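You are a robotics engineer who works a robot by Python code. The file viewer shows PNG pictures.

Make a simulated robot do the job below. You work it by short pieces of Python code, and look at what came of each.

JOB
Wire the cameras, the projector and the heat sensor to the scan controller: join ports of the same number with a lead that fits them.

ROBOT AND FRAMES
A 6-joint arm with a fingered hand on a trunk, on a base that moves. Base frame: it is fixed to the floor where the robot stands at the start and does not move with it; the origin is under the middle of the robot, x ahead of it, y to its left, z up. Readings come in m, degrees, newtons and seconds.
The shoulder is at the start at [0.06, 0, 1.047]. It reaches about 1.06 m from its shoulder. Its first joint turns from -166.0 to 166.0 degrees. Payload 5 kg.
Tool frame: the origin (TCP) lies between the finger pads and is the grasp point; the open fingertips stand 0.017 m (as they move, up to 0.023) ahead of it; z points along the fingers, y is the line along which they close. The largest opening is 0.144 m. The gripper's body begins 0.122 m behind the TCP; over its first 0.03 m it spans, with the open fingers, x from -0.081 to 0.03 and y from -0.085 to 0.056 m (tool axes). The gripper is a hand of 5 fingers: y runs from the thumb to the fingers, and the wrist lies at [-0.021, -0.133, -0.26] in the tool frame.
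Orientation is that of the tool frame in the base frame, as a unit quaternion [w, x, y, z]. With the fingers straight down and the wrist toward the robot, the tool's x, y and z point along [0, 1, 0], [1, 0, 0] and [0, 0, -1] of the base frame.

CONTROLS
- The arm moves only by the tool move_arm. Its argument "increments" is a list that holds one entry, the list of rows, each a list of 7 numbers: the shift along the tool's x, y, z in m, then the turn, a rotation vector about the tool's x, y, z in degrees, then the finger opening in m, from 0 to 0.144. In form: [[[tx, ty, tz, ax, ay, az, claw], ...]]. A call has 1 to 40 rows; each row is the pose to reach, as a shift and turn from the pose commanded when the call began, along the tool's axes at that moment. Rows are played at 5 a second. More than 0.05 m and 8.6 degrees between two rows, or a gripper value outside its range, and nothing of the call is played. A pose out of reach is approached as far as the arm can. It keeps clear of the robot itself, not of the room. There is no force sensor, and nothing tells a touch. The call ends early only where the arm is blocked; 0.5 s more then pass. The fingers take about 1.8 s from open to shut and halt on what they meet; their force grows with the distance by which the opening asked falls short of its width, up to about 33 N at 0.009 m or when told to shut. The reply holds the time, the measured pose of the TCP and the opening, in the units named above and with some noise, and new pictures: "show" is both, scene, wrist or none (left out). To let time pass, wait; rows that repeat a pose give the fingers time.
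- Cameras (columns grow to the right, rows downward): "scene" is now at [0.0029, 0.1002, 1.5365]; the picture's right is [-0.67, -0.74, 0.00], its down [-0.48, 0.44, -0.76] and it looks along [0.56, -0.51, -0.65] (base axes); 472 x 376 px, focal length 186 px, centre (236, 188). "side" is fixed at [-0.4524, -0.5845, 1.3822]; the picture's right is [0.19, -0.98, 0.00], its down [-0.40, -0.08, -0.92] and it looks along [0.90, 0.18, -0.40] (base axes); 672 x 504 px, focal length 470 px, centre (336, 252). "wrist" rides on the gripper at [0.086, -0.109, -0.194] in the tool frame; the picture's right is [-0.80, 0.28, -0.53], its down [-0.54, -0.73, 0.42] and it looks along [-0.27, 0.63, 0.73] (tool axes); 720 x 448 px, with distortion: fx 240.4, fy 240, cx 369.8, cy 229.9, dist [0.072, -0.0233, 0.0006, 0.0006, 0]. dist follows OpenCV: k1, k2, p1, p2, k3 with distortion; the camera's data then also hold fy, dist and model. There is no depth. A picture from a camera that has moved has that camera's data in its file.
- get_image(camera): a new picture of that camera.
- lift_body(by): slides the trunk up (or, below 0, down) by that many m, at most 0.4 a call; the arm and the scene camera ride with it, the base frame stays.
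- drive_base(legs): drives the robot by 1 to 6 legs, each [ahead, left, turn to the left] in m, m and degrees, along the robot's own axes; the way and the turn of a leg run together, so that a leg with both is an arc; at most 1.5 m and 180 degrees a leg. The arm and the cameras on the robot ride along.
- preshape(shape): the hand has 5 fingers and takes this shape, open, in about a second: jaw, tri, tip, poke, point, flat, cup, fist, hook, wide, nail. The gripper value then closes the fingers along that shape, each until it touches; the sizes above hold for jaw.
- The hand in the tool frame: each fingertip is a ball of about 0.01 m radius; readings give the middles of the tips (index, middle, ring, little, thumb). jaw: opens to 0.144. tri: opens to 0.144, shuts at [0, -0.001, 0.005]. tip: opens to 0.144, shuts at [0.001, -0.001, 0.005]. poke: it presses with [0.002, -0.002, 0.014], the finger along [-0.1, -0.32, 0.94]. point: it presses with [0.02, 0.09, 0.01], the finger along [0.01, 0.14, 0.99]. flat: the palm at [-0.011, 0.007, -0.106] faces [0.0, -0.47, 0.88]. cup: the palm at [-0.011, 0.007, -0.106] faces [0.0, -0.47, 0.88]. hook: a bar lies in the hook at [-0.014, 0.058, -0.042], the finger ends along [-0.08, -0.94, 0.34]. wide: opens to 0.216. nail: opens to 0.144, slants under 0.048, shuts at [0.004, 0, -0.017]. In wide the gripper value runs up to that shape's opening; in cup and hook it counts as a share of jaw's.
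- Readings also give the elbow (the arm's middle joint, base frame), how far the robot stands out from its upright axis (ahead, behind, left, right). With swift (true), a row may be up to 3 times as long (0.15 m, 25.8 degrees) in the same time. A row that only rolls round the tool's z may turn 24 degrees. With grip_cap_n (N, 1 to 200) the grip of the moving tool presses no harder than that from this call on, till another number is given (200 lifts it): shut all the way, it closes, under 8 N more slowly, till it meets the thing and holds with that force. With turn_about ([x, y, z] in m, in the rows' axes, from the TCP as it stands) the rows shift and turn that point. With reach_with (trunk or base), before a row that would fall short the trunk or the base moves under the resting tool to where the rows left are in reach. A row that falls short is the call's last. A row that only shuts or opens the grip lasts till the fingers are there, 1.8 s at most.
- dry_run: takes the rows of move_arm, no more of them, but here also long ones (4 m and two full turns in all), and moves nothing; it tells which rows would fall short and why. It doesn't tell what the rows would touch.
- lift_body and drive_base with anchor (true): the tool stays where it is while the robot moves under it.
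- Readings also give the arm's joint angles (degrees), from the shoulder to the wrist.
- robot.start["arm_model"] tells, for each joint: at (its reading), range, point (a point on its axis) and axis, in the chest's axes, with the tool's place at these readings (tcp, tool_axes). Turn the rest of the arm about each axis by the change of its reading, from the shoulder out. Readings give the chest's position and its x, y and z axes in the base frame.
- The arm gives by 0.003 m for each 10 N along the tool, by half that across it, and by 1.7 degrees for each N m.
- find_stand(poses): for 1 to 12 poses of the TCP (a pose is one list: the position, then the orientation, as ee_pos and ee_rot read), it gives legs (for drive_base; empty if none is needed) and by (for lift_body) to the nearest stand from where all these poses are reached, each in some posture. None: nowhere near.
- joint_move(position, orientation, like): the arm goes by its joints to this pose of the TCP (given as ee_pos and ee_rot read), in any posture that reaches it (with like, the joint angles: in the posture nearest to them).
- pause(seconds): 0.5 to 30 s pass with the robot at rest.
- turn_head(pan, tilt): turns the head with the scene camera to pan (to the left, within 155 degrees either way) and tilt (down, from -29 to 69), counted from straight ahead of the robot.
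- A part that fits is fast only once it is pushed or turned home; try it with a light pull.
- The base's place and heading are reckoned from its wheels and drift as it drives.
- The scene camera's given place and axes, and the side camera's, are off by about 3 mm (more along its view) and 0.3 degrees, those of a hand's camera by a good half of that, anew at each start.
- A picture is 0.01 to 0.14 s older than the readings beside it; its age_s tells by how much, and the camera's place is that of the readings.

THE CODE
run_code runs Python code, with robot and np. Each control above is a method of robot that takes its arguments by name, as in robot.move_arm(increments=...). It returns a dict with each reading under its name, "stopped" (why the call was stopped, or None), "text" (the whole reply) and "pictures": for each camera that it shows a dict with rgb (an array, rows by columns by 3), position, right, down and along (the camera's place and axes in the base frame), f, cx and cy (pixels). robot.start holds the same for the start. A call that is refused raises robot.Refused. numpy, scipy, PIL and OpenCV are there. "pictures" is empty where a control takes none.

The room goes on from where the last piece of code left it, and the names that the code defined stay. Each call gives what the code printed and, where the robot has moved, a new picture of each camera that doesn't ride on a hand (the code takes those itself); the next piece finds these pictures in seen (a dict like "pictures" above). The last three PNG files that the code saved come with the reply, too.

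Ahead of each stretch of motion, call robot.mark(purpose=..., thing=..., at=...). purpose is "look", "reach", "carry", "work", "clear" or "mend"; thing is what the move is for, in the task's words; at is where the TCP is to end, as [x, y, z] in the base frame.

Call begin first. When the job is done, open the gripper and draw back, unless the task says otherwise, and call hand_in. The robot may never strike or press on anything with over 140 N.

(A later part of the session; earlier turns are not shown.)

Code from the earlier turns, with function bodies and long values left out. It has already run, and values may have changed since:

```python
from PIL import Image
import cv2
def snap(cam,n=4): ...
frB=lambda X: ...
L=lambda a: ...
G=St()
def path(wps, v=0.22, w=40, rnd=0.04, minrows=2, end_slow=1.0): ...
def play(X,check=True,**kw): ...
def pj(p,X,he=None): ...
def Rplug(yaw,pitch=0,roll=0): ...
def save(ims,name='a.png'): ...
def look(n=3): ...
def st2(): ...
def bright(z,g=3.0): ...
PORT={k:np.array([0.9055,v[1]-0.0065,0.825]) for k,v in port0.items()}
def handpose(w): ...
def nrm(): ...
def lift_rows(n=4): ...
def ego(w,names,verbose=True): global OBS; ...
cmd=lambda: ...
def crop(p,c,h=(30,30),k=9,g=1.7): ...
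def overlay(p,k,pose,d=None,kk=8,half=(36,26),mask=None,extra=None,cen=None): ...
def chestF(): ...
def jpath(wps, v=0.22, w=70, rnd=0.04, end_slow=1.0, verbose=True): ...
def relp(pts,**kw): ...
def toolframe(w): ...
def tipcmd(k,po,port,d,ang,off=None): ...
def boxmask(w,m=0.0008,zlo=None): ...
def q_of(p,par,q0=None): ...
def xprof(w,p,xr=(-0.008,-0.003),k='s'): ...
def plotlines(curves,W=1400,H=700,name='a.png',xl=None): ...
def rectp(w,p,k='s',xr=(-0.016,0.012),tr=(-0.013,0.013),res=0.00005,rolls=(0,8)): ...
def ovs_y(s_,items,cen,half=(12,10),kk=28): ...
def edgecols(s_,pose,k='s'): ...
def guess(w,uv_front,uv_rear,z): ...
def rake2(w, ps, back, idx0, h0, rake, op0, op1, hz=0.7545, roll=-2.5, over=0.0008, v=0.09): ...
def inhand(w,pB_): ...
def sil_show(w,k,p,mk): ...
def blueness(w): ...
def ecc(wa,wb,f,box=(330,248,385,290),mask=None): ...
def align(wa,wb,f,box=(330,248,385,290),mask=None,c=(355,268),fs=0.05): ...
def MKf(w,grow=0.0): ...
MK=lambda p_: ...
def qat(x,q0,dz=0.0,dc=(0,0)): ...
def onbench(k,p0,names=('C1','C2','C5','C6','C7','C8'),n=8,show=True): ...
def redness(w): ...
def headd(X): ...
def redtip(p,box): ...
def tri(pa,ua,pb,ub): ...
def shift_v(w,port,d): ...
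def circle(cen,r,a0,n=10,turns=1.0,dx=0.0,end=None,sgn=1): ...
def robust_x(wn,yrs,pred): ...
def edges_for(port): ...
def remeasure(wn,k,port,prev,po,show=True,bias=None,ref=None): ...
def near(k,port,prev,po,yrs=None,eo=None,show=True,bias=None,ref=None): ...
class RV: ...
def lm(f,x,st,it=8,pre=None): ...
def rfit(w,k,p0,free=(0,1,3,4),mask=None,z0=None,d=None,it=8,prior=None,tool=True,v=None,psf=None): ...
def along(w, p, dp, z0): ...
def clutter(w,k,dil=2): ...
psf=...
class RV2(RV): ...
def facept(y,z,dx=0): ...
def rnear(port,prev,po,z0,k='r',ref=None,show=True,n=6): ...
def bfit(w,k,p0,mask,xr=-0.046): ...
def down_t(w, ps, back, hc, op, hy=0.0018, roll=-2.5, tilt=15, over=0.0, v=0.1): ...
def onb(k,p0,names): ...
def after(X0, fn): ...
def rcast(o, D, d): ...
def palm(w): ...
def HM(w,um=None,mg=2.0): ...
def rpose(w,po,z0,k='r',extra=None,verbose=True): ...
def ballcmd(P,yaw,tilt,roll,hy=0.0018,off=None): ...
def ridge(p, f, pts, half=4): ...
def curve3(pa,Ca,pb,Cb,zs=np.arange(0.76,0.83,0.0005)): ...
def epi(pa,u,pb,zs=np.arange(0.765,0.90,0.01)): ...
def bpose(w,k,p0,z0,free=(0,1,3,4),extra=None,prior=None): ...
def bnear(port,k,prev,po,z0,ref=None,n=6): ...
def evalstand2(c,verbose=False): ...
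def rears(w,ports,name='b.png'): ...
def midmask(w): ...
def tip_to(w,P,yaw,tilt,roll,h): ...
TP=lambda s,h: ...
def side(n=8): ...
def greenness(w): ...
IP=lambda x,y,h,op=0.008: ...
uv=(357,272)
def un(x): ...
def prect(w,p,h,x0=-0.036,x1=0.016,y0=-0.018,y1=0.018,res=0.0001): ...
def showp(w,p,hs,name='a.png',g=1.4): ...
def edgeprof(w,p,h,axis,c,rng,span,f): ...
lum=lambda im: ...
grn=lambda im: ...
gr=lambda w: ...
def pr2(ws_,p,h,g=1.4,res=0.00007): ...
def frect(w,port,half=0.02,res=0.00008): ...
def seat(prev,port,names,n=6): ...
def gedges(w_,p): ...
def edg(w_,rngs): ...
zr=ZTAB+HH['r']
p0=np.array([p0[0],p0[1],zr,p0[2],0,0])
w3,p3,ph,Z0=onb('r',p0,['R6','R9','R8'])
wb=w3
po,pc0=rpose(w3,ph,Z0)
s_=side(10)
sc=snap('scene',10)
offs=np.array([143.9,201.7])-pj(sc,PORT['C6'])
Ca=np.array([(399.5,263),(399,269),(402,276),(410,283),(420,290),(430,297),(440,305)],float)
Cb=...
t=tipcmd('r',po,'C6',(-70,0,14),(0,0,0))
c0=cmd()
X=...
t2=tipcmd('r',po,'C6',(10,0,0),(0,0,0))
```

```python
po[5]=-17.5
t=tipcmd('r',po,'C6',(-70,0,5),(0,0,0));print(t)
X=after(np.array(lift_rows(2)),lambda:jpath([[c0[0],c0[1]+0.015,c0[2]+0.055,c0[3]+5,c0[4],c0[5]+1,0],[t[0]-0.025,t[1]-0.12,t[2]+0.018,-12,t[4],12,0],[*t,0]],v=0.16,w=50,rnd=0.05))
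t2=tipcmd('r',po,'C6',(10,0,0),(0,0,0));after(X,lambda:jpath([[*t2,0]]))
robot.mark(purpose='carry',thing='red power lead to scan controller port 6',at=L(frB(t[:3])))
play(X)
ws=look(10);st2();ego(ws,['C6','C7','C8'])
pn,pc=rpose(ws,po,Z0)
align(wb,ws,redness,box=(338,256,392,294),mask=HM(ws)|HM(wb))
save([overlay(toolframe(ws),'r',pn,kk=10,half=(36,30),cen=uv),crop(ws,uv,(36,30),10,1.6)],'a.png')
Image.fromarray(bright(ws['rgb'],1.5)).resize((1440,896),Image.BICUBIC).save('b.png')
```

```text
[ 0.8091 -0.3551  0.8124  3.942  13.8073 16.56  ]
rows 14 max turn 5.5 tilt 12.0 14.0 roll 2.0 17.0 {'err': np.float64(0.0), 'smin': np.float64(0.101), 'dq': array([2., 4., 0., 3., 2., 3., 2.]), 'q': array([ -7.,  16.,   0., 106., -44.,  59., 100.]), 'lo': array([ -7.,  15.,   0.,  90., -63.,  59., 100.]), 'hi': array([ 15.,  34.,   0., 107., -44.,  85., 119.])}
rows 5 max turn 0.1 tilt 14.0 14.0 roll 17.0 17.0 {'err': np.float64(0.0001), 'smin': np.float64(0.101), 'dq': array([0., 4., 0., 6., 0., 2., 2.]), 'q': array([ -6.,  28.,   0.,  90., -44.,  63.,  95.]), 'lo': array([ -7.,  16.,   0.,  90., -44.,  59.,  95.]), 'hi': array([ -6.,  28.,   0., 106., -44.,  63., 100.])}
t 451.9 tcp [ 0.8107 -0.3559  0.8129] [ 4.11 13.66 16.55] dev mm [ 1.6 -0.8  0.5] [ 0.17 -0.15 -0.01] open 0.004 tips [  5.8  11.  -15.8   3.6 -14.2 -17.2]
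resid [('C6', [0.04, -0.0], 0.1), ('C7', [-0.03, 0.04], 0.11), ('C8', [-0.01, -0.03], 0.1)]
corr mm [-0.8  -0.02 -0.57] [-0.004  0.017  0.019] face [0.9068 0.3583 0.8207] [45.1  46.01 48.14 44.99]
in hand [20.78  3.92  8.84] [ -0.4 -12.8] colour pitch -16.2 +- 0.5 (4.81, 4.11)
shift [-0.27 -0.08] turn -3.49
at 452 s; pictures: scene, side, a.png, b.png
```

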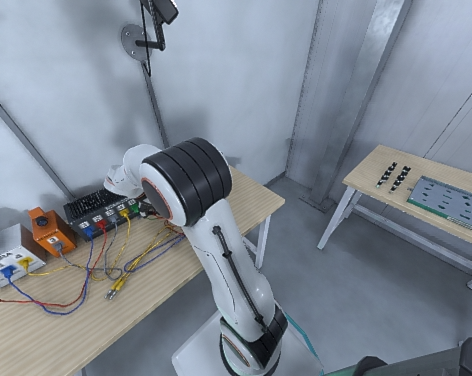

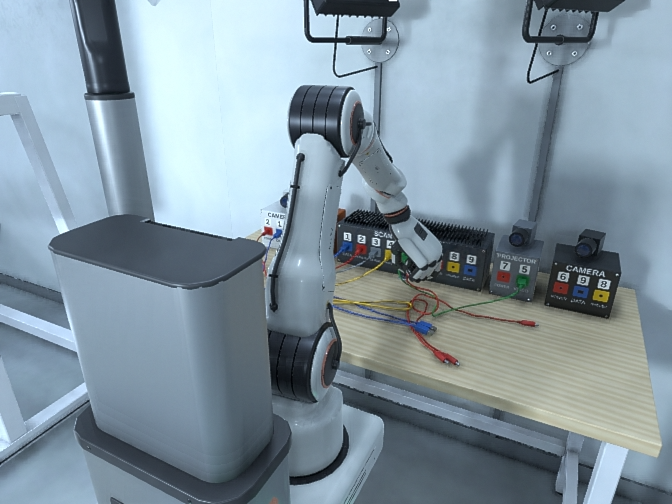

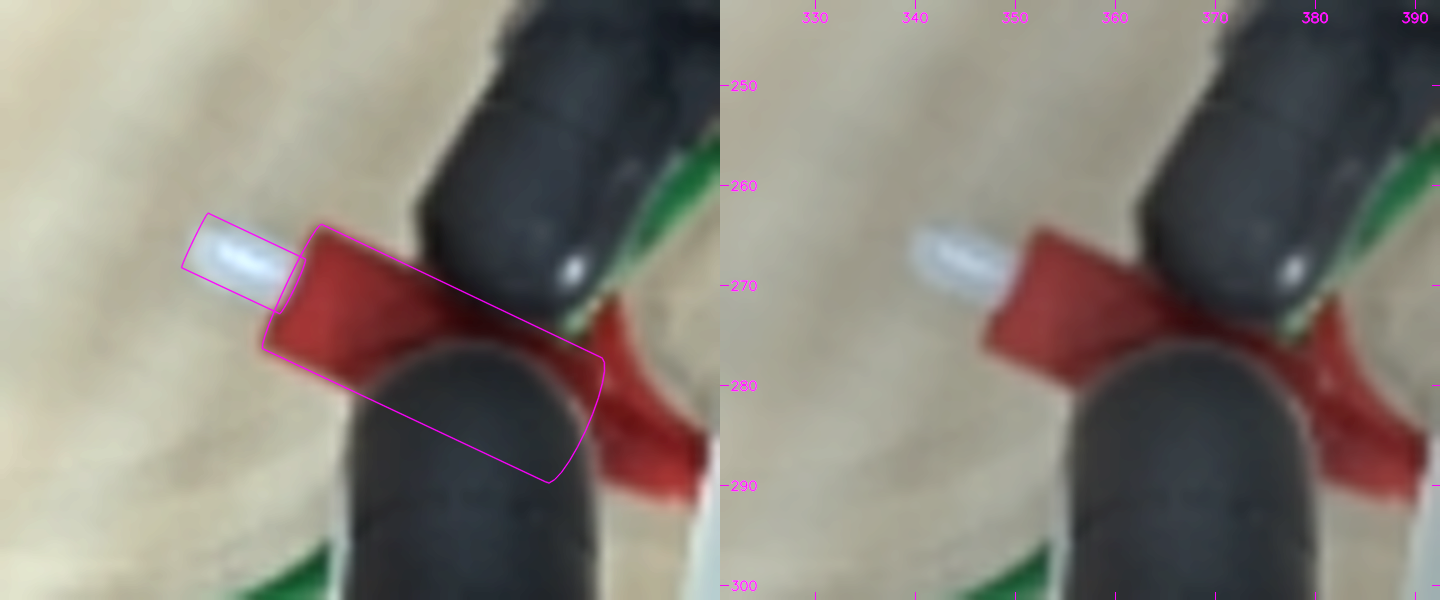

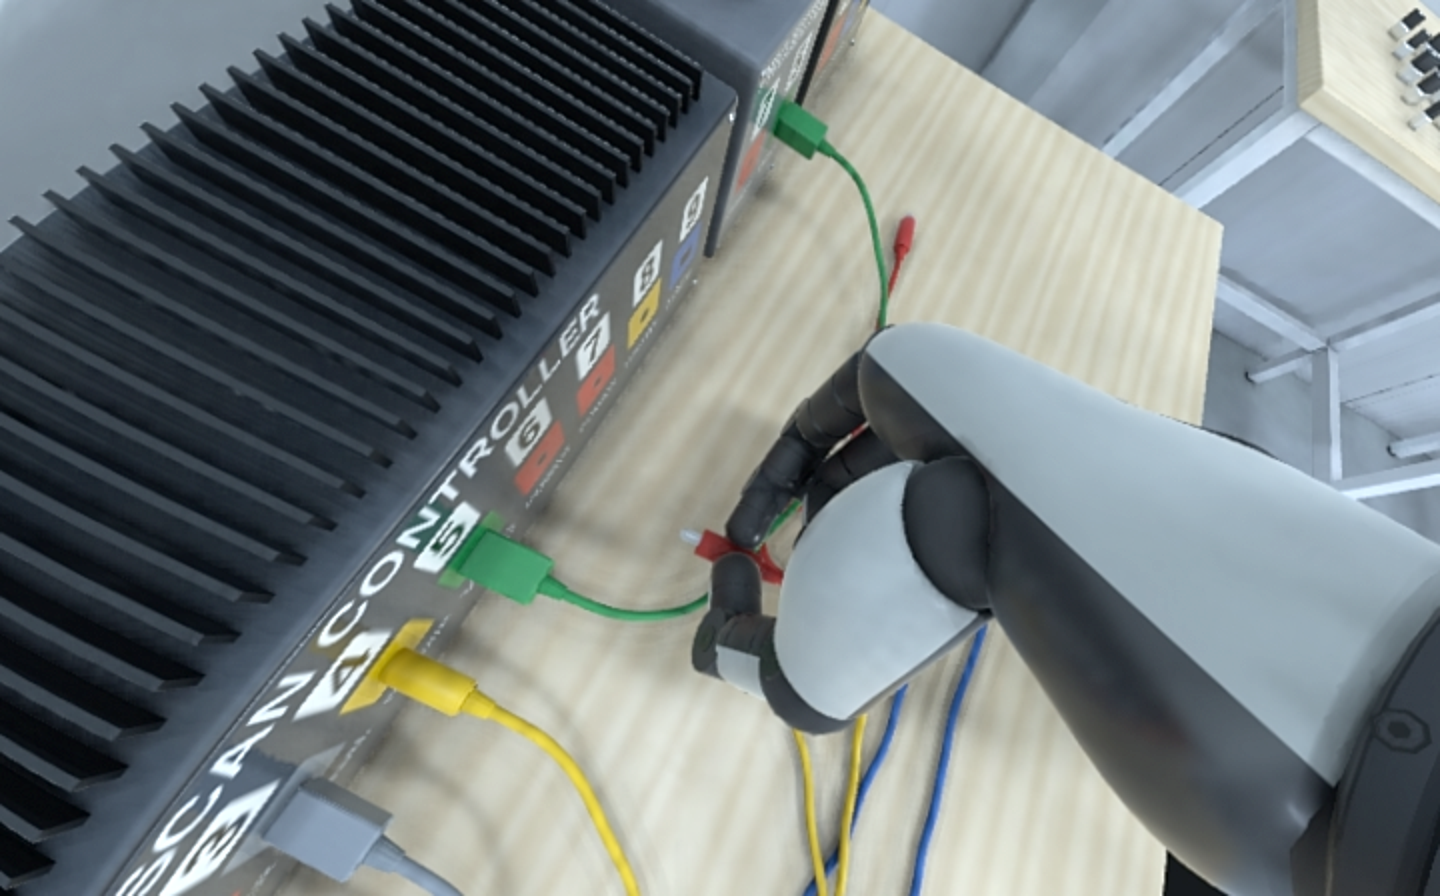

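```python
w_=look(20);w_['corr']=ws['corr'].copy()
for dp in (0,-2,-4,-6):
    p_=along(w_,pn,dp,Z0);print(dp,(p_[:3]*1000).round(2),p_[3:].round(1),end=' ');rpose(w_,p_,Z0)
for fr in ((0,1,3,4),):
    v=RV2(toolframe(w_),'r',pn,HM(w_,372),ss=4,pad=3);v.wy=0.5;v.wcc=0.4;v.wp=0.35;p_,sg,_=rfit(w_,'r',pn,fr,z0=Z0,v=v,psf=psf,it=6);print(p_,sg)
    v=RV2(toolframe(wb),'r',po,HM(wb,372),ss=4,pad=3);v.wy=0.5;v.wcc=0.4;v.wp=0.35;p_,sg,_=rfit(wb,'r',po,fr,z0=Z0,v=v,psf=psf,it=6);print(p_,sg)
save([crop(wb,(352,271),(18,14),20,1.6),crop(w_,(352,271),(18,14),20,1.6)],'a.png')
s_=side(8);save([crop(s_,(425,295),(45,45),10,1.15)],'b.png')
```

```text
0 [20.78  3.92  8.84] [ -0.4 -12.8 -17.5] in hand [20.75  3.94  8.85] [ -0.2 -12.8] colour pitch -15.7 +- 0.4 (4.61, 4.12)
-2 [20.58  3.6   8.27] [ -1.6 -14.8 -17.5] in hand [20.61  3.63  8.26] [ -1.3 -14.8] colour pitch -15.9 +- 0.4 (4.45, 4.09)
-4 [20.39  3.28  7.7 ] [ -2.7 -16.8 -17.5] in hand [20.34  3.3   7.71] [ -2.4 -16.8] colour pitch -15.8 +- 0.4 (4.46, 4.07)
-6 [20.19  2.96  7.13] [ -3.9 -18.8 -17.5] in hand [20.24  2.99  7.11] [ -3.5 -18.8] colour pitch -18.0 +- 0.3 (4.51, 4.08)
[  0.0207   0.0036   0.0082  -1.6238 -14.8255 -17.5   ] [0.0001 0.     0.2096 0.2824]
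[  0.0208   0.0029   0.0085  -5.1661 -13.9181 -17.5   ] [0.0001 0.0001 0.4893 0.7815]
at 452 s; pictures: a.png, b.png
```

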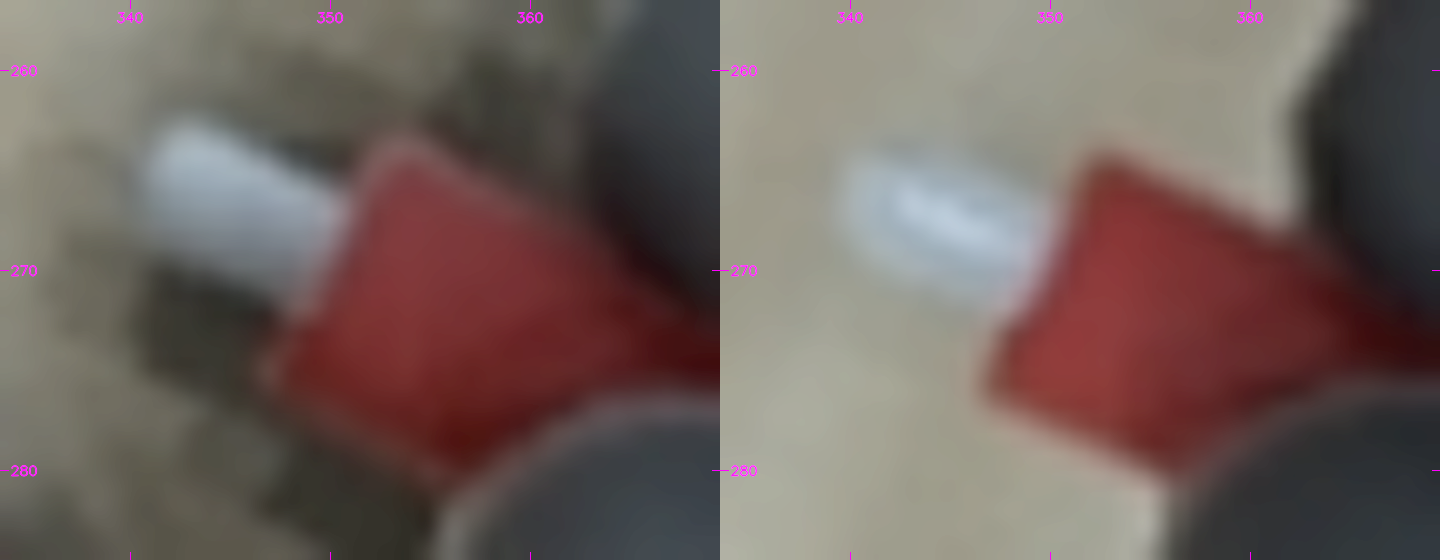

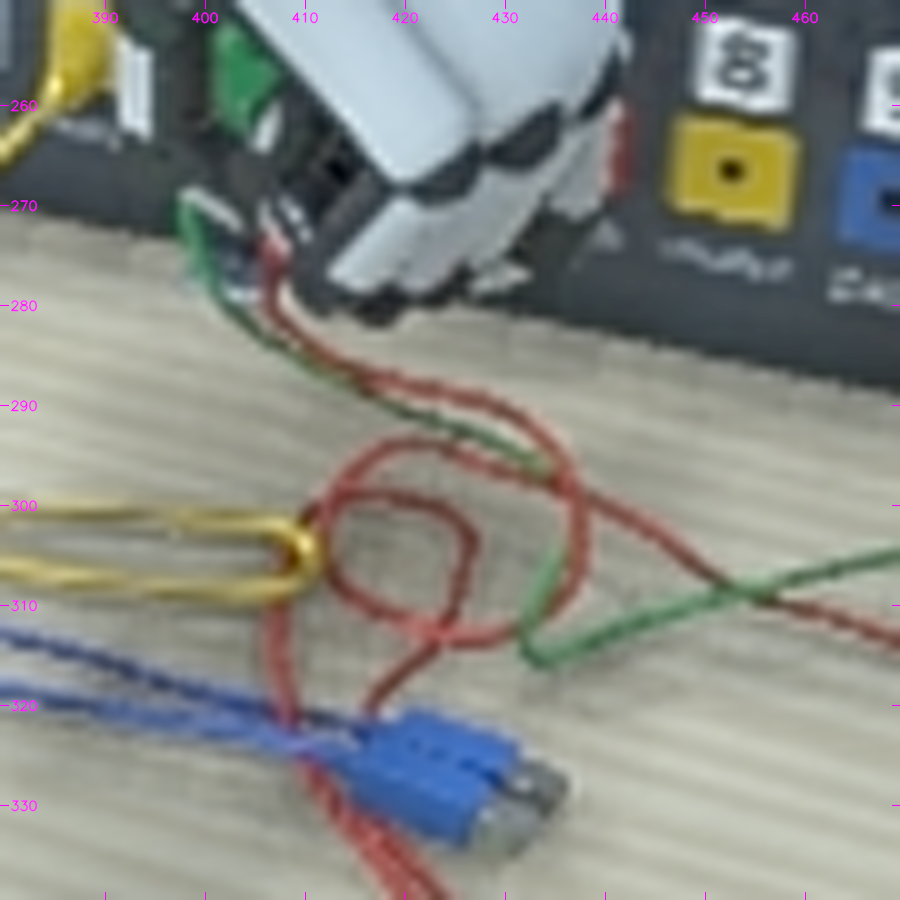

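```python
po=along(w_,pn,-2.6,Z0);po,_=rpose(w_,po,Z0);wr=w_
OFF=handpose(ws)[0]-G.cp;print(OFF)
t=tipcmd('r',po,'C6',(-4.5,0.0,0.3),(0,0,0),off=0.5*OFF+0.5*np.array([0.0013,-0.0011,-0.0008]));print(t)
c0=cmd();m=0.45*c0+0.55*t;m[2]=t[2]+0.003
X=path([[*m,0],[*t,0]],v=0.07,end_slow=1.6)
robot.mark(purpose='carry',thing='red power lead to scan controller port 6',at=L(frB(t[:3])))
play(X)
wn,pf=rnear('C6',ws,po,Z0);align(wr,wn,redness,box=(338,256,368,294),mask=HM(wn)|HM(wr)|boxmask(wn))
Image.fromarray(crop(wn,(355,300),(60,55),9,1.6)).save('b.png')
```

```text
in hand [20.52  3.53  8.1 ] [ -1.6 -15.4] colour pitch -15.6 +- 0.5 (4.44, 4.08)
[ 0.0014 -0.0017 -0.0008]
[ 0.8759 -0.3542  0.808   1.8629 15.7977 16.9705]
in hand [20.68  3.54  8.05] [ -2.7 -15.4] colour pitch -15.2 +- 0.7 (7.11, 2.57)
dev [ 1.4 -0.2  1.7] tips [  5.8  11.  -15.8   3.6 -14.2 -17.2] hand-cmd [ 1.16 -0.81  0.04] edge [-1.56 -1.14 -1.02] cam x -4.6
plug change [ 0.17  0.   -1.09] >> tip [-4.49  0.63  1.09] [-0.4 -0.3 -0.1] if unmoved [-4.66  0.79  1.14]
shift [-0.22 -0.12] turn -1.36
at 454 s; pictures: scene, side, a.png, b.png
```

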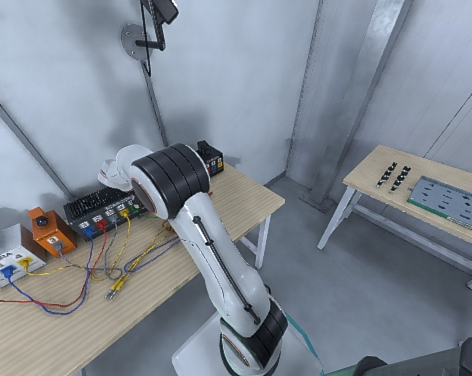

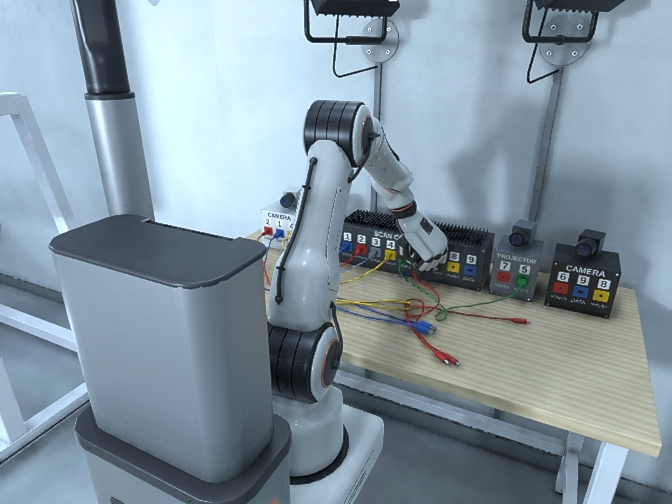

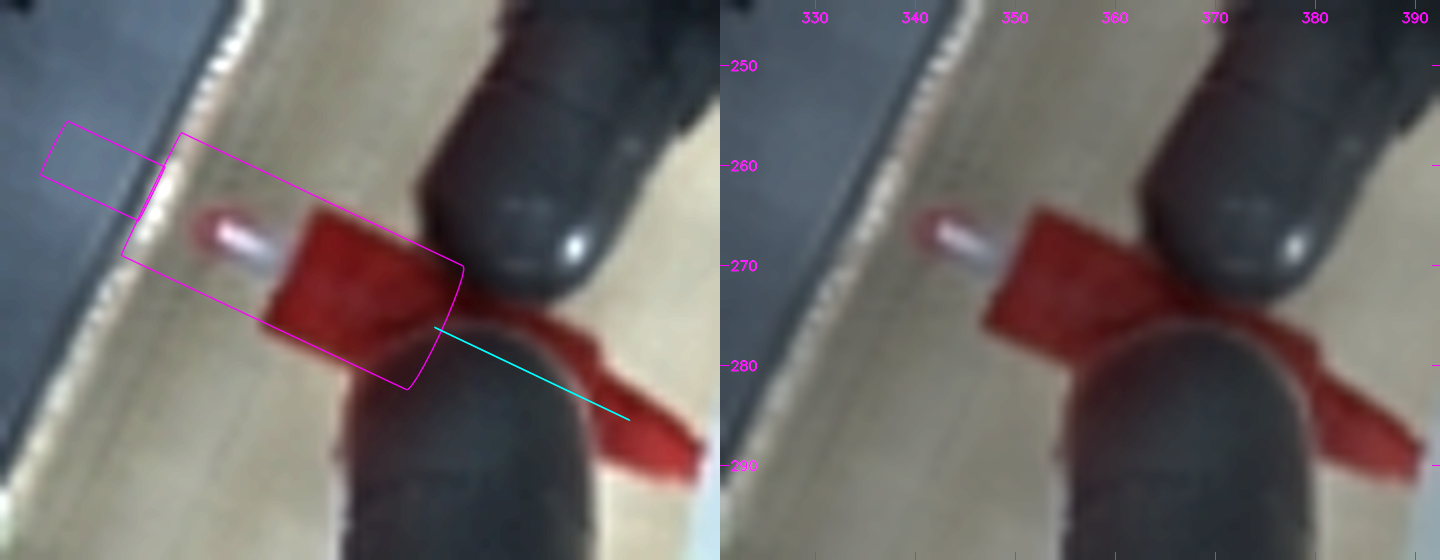

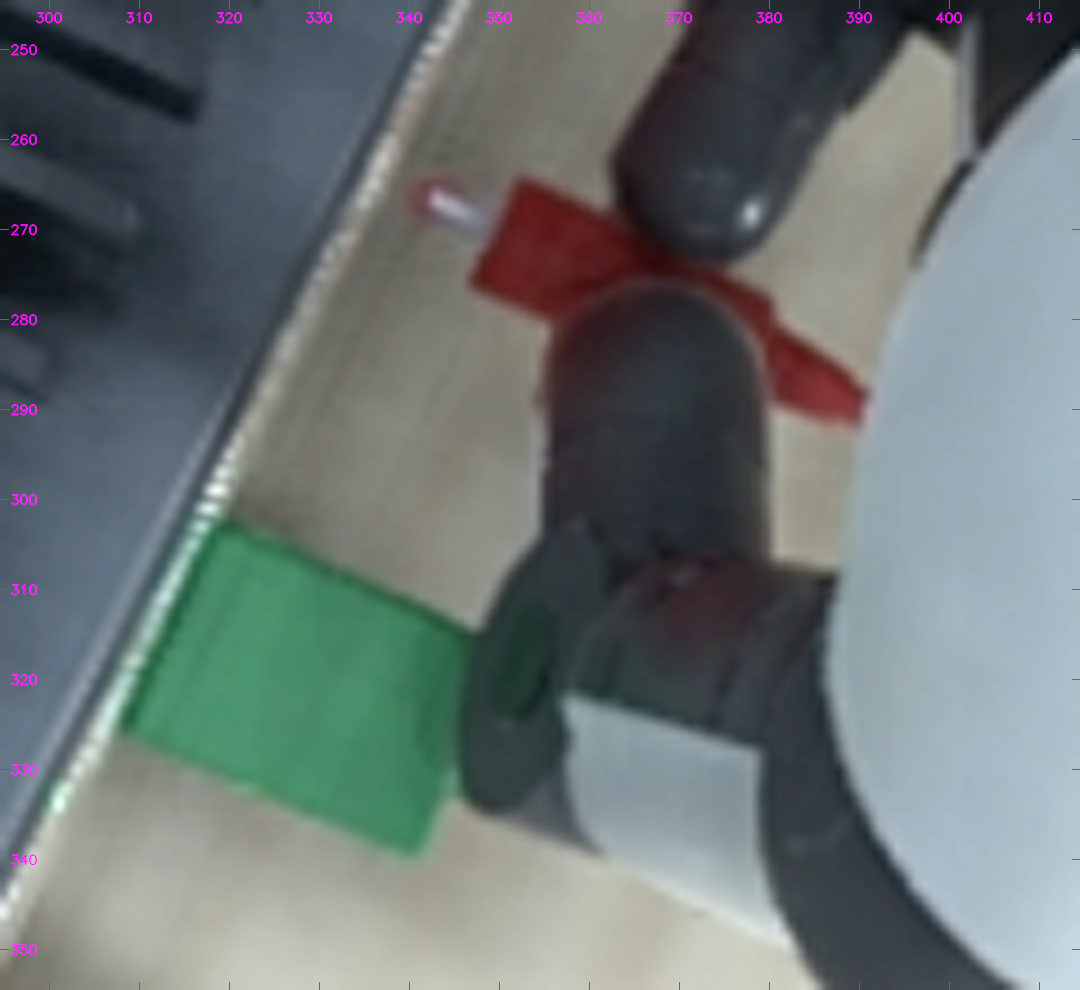

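```python
robot.mark(purpose='work',thing='red power plug into scan controller port 6',at=L(frB(G.cp+0.014*nrm())))
relp([(0.8,-0.4,-0.6),(2.0,-0.5,-0.9)],grip_cap_n=17)
wn,pf=rnear('C6',wn,po,Z0)
```

```text
in hand [20.67  3.36  8.05] [ -3.1 -15.4] colour pitch -17.2 +- 0.9 (8.35, 2.65)
dev [2.4 0.5 1.4] tips [  5.8  11.  -15.8   3.6 -14.2 -17.2] hand-cmd [ 2.16 -0.89  0.66] edge [-0.63 -0.54 -0.48] cam x -2.1
plug change [ 0.15 -0.17 -1.46] >> tip [-1.52 -0.17  0.8 ] [-0.7 -0.3 -0.1] if unmoved [-1.69  0.22  0.92]
at 455 s; pictures: scene, side, a.png
```

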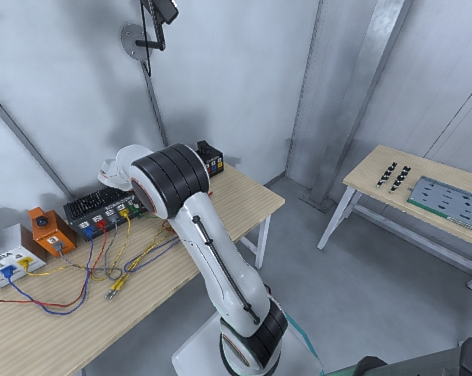

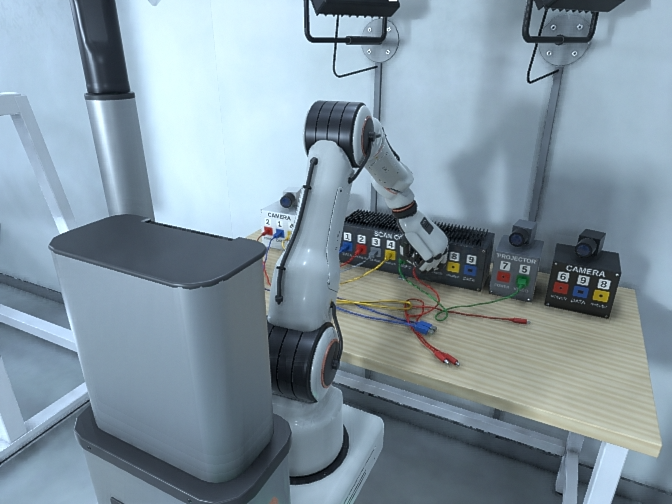

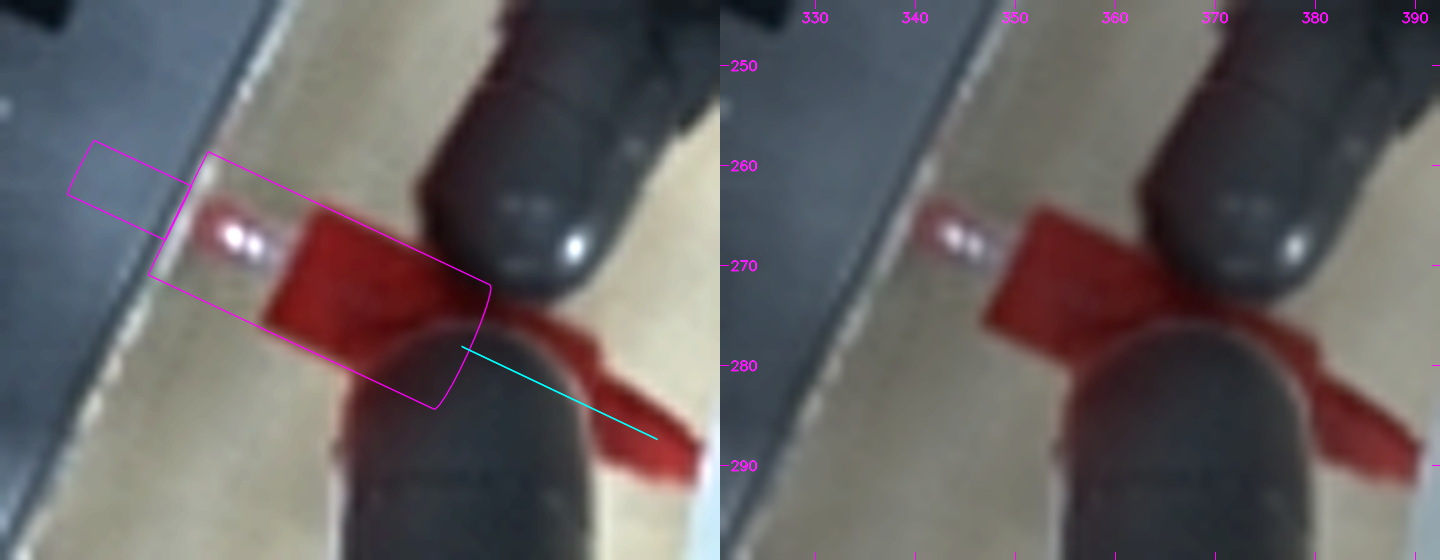

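```python
relp([(0.7,0,-0.45),(2.2,0.1,-0.5),(4.4,0.1,-0.5)])
wn,pf=rnear('C6',wn,po,Z0)
```

```text
in hand [20.36  2.99  8.13] [ -4.  -15.4] colour pitch -6.3 +- 0.5 (5.23, 2.8)
dev [1.  0.4 1.1] tips [  5.8  11.  -15.8   3.6 -14.2 -17.2] hand-cmd [ 0.74 -0.69 -0.78] edge [-0.75 -0.5  -0.23] cam x 1.0
plug change [-0.16 -0.55 -2.44] >> tip [ 1.14 -0.37 -1.31] [-1.7 -0.6  0.1] if unmoved [ 1.29  0.54 -1.02]
at 455 s; pictures: scene, side, a.png
```

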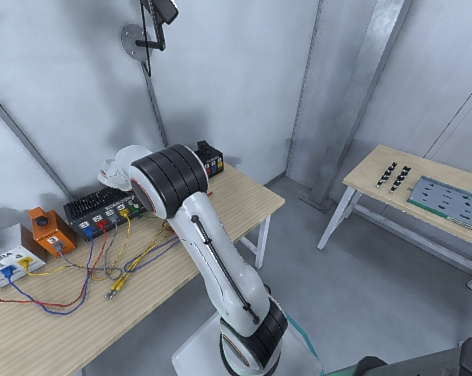

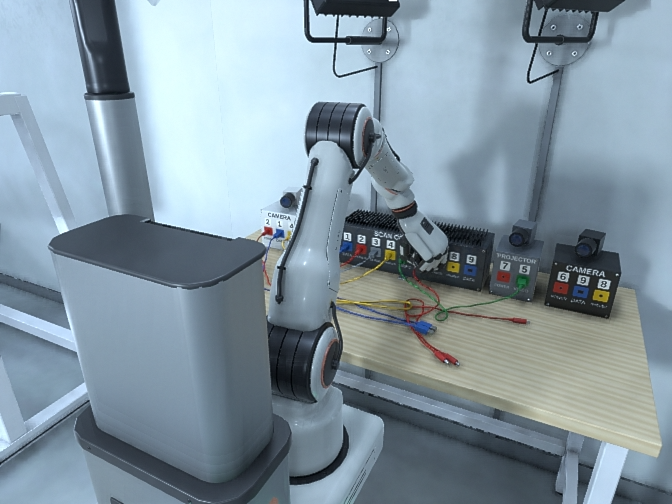

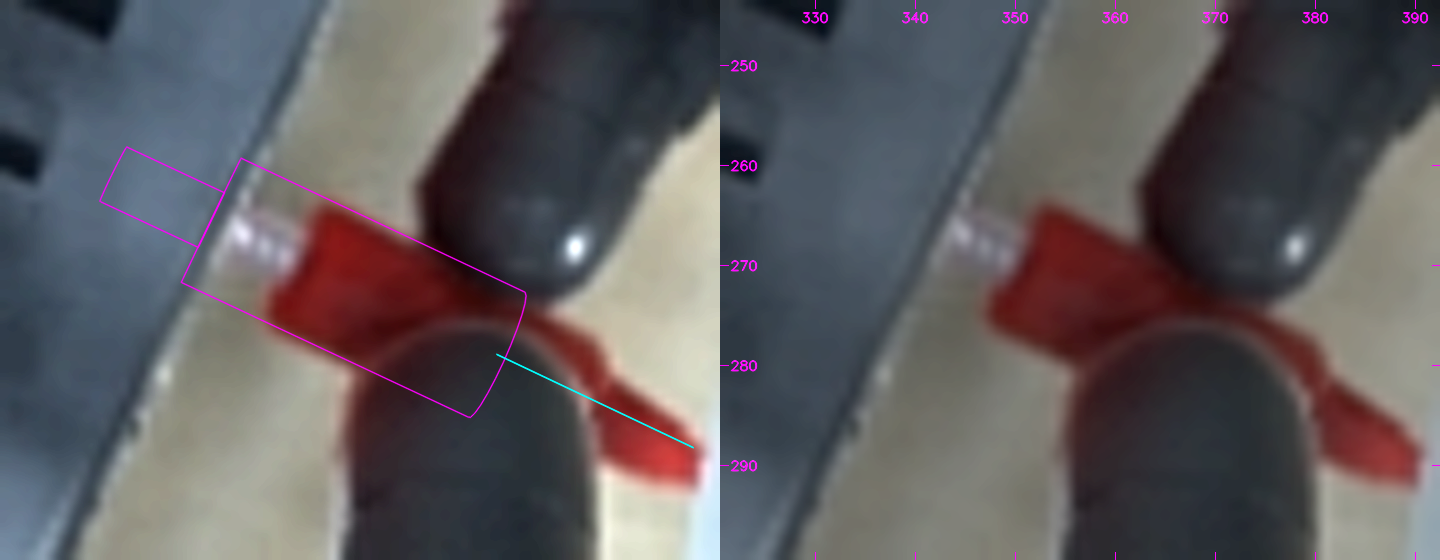

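```python
relp([(0.8,-0.2,0.7),(2.4,-0.3,1.0),(4.4,-0.3,1.0)],grip_cap_n=18)
wn,pf=rnear('C6',wn,po,Z0);rears(wn,['C4','C5','C6'],'b.png')
```

```text
in hand [20.05  3.38  8.23] [ -2.6 -15.4] colour pitch -10.4 +- 0.4 (4.44, 1.86)
dev [-1.2  1.8 -0.3] tips [  5.8  11.  -15.8   3.6 -14.2 -17.2] hand-cmd [-1.42 -0.59 -0.77] edge [-2.38 -0.58 -0.43] cam x 4.5
plug change [-0.47 -0.15 -0.96] >> tip [ 3.13 -0.03 -0.26] [-0.3 -0.5  0.1] if unmoved [ 3.61  0.28 -0.17]
at 456 s; pictures: scene, side, a.png, b.png
```

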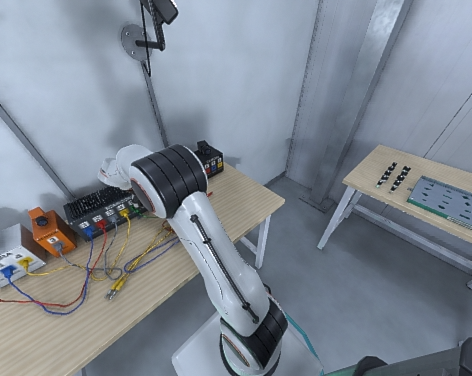

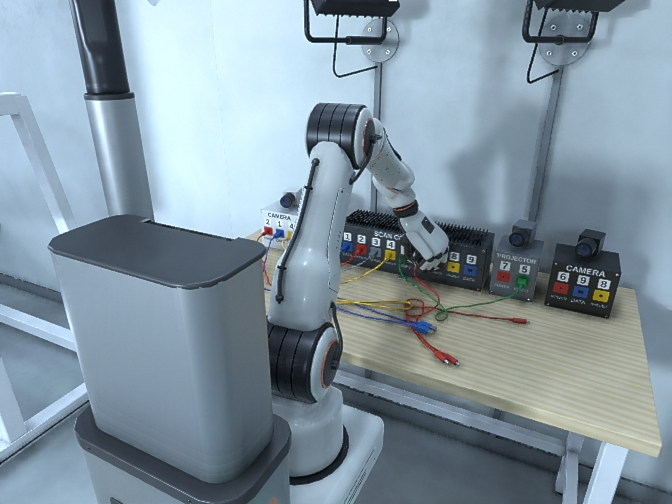

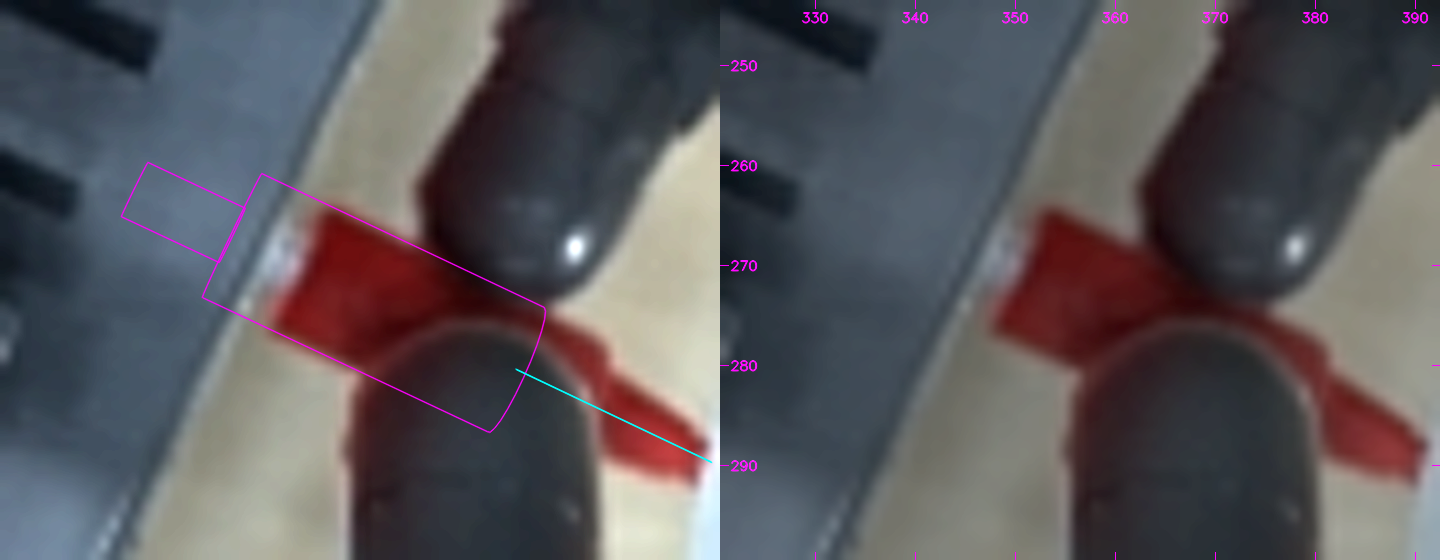

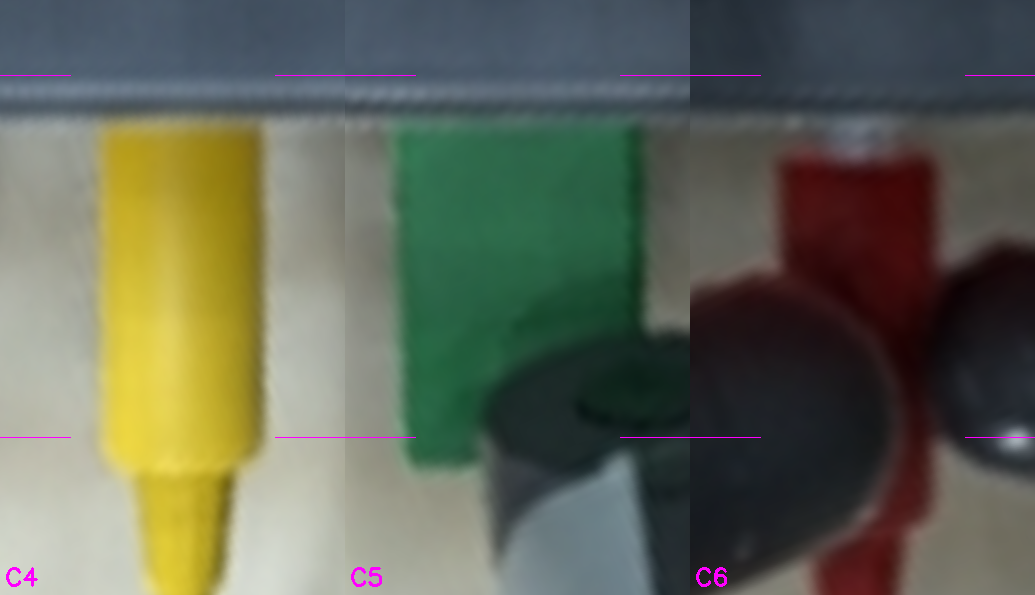

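```python
relp([(1.5,0,0.1),(3.6,0,0.2),(5.8,0,0.2),(7.6,0,0.2)])
wa=seat(wn,'C6',['C4','C5','C6'])
```

```text
dev [-2.6 -0.8 -0.4] tips [  5.8  11.  -15.8   0.4 -15.4 -17.9] hand-cmd [-2.87 -1.   -1.  ]
at 458 s; pictures: scene, side, b.png, a.png
```

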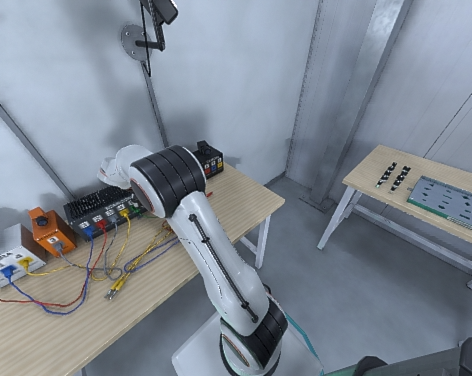

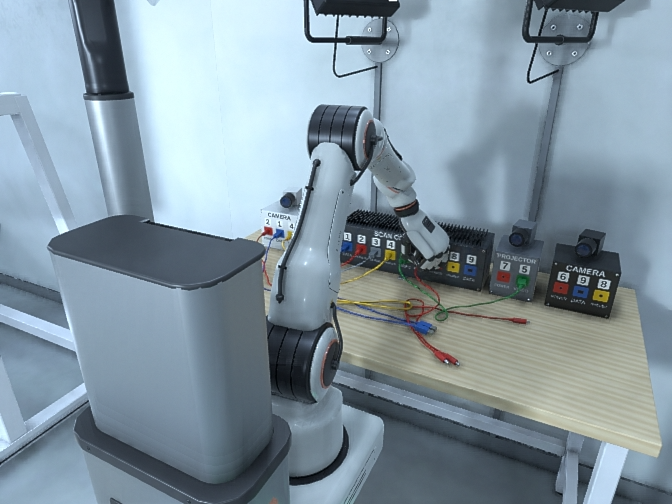

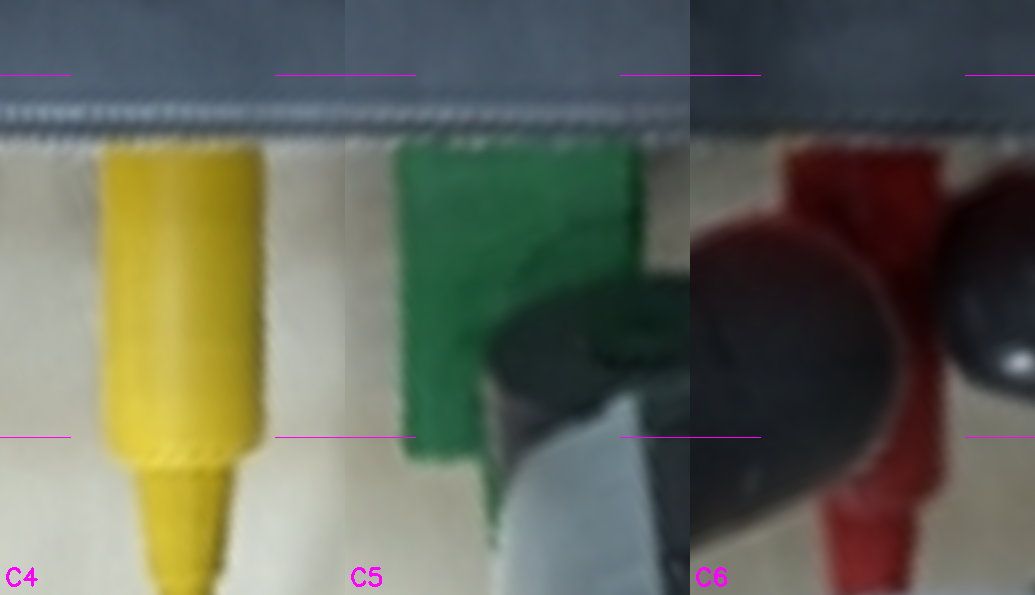

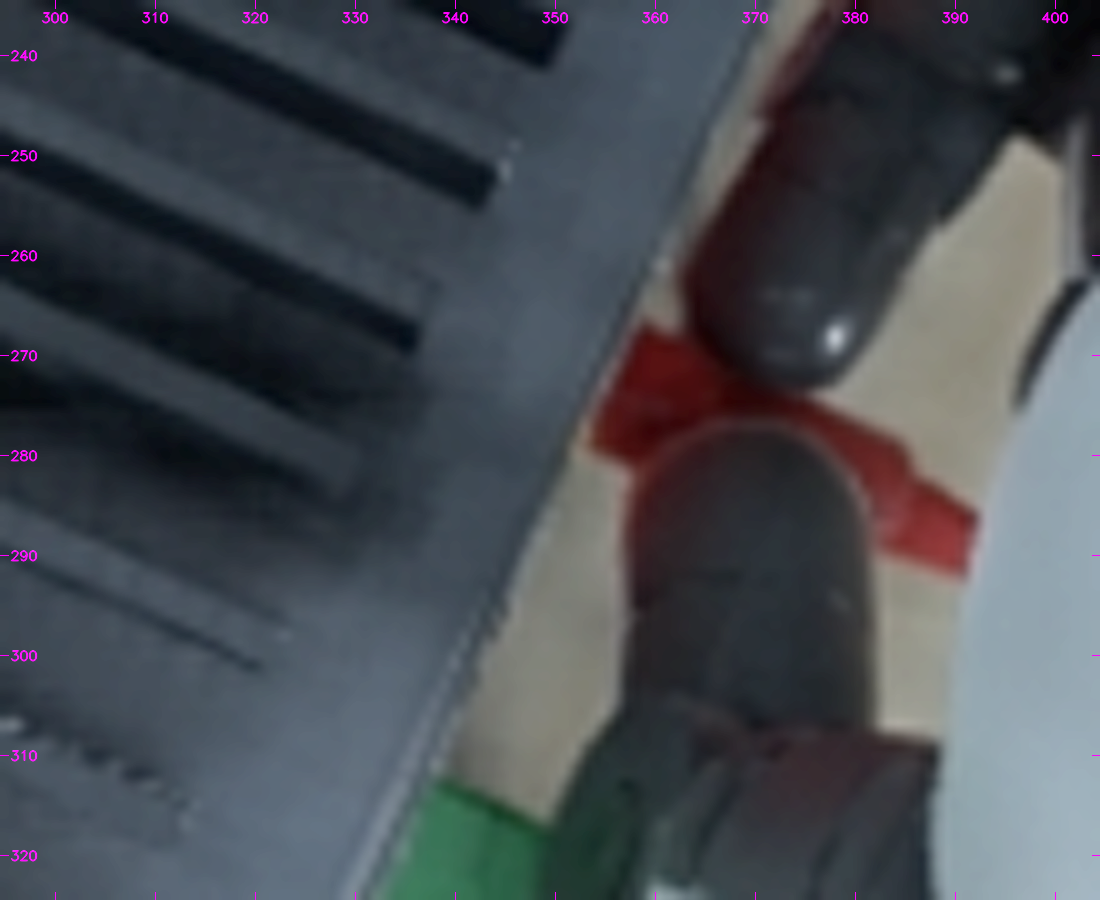

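```python
relp([(0.2,0,0),(1.6,0,0.1),(3.2,0,0.2),(4.6,0,0.2)],grip_cap_n=28)
wa=seat(wa,'C6',['C4','C5','C6'])
```

```text
dev [-3.5  1.2 -0.2] tips [  5.8  11.  -15.8   1.6 -15.  -18. ] hand-cmd [-3.72 -0.5  -0.94]
at 459 s; pictures: scene, side, b.png, a.png
```

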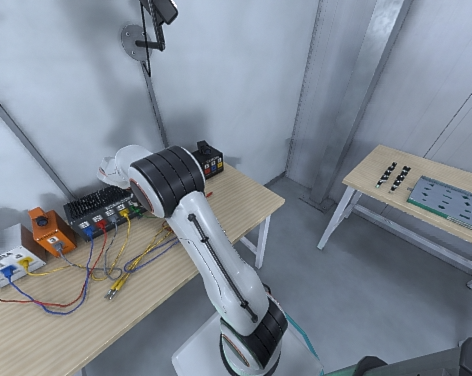

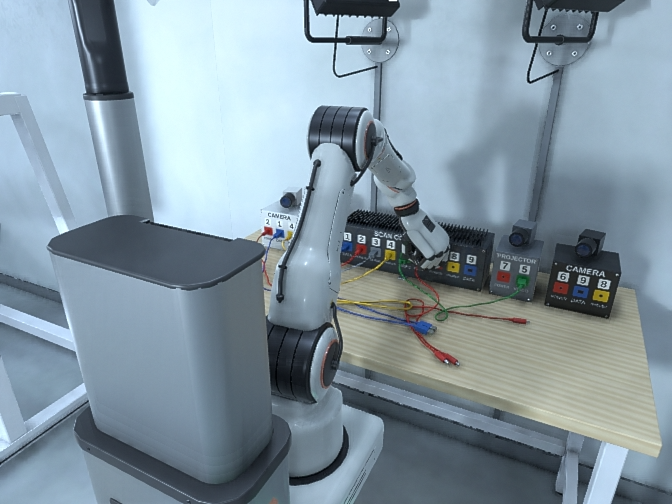

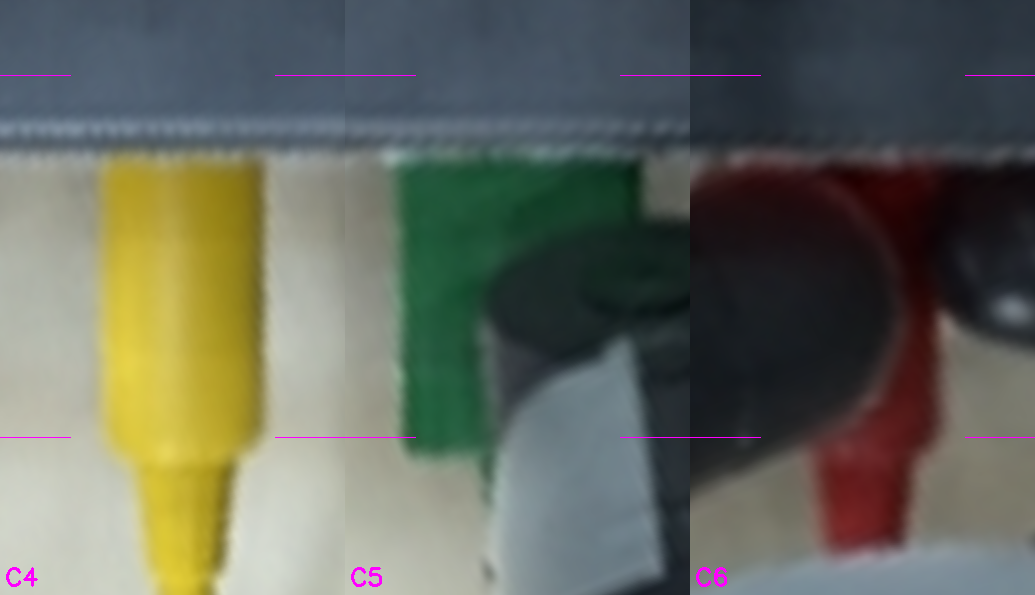

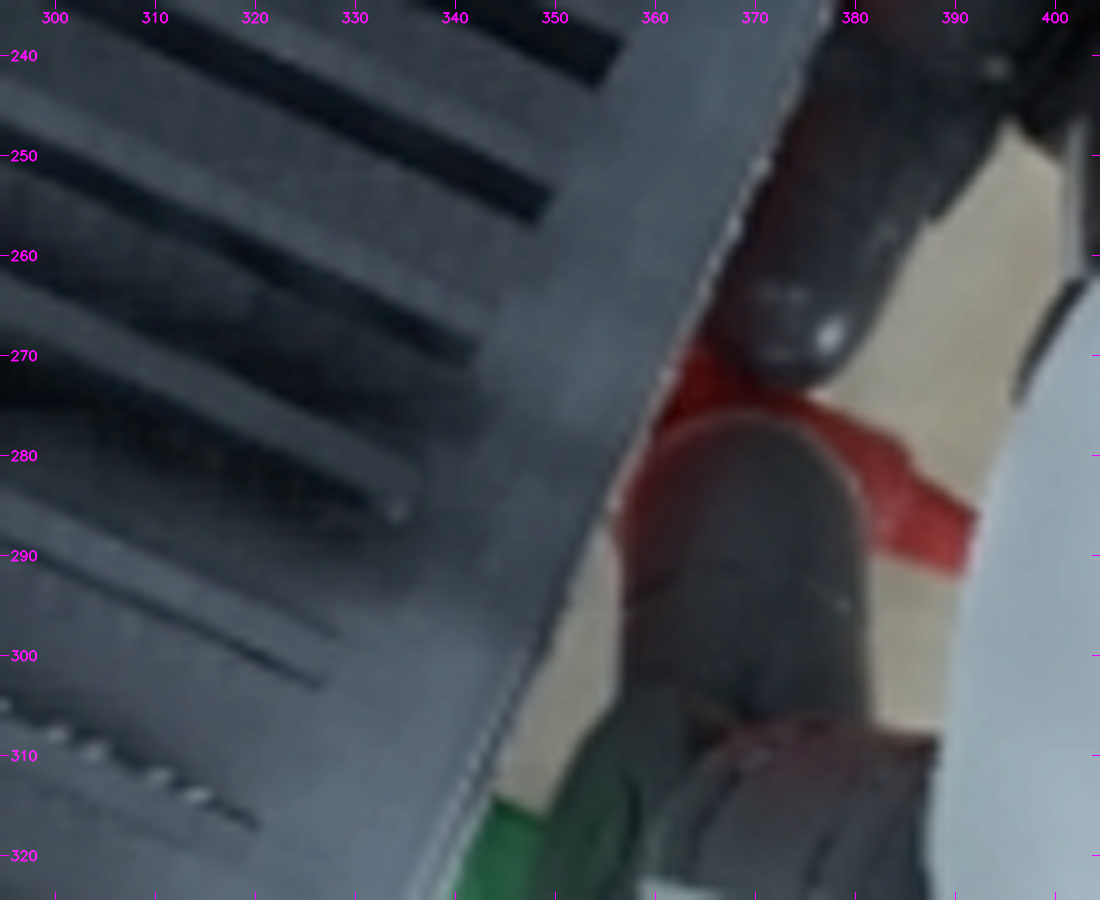

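```python
relp([(1.0,0,0),(1.9,0,0)])
wa=seat(wa,'C6',['C4','C5','C6']);A_=np.array(Image.open('b.png'))
robot.mark(purpose='work',thing='light pull on red power plug in scan controller port 6',at=L(frB(G.cp-0.011*nrm())))
relp([(-3.3,0,0),(-6.8,0,0)])
relp([(-2,0,0),(-4.2,0,0)],grip_cap_n=3)
wn=seat(wa,'C6',['C4','C5','C6']);B_=np.array(Image.open('b.png'))
Image.fromarray(np.vstack([A_,B_])).save('b.png')
s_=side(10);save([crop(s_,(475,315),(85,55),8,1.15)],'a.png')
```

```text
dev [-5.6  0.8  0.8] tips [  5.8  11.  -15.8   0.7 -14.2 -18.9] hand-cmd [-5.85 -0.49 -0.92]
dev [ 3.  -0.3  1.2] tips [  5.8  11.  -15.8   2.5 -15.3 -18.2] hand-cmd [ 2.75 -0.43 -0.08]
at 461 s; pictures: scene, side, b.png, a.png
```

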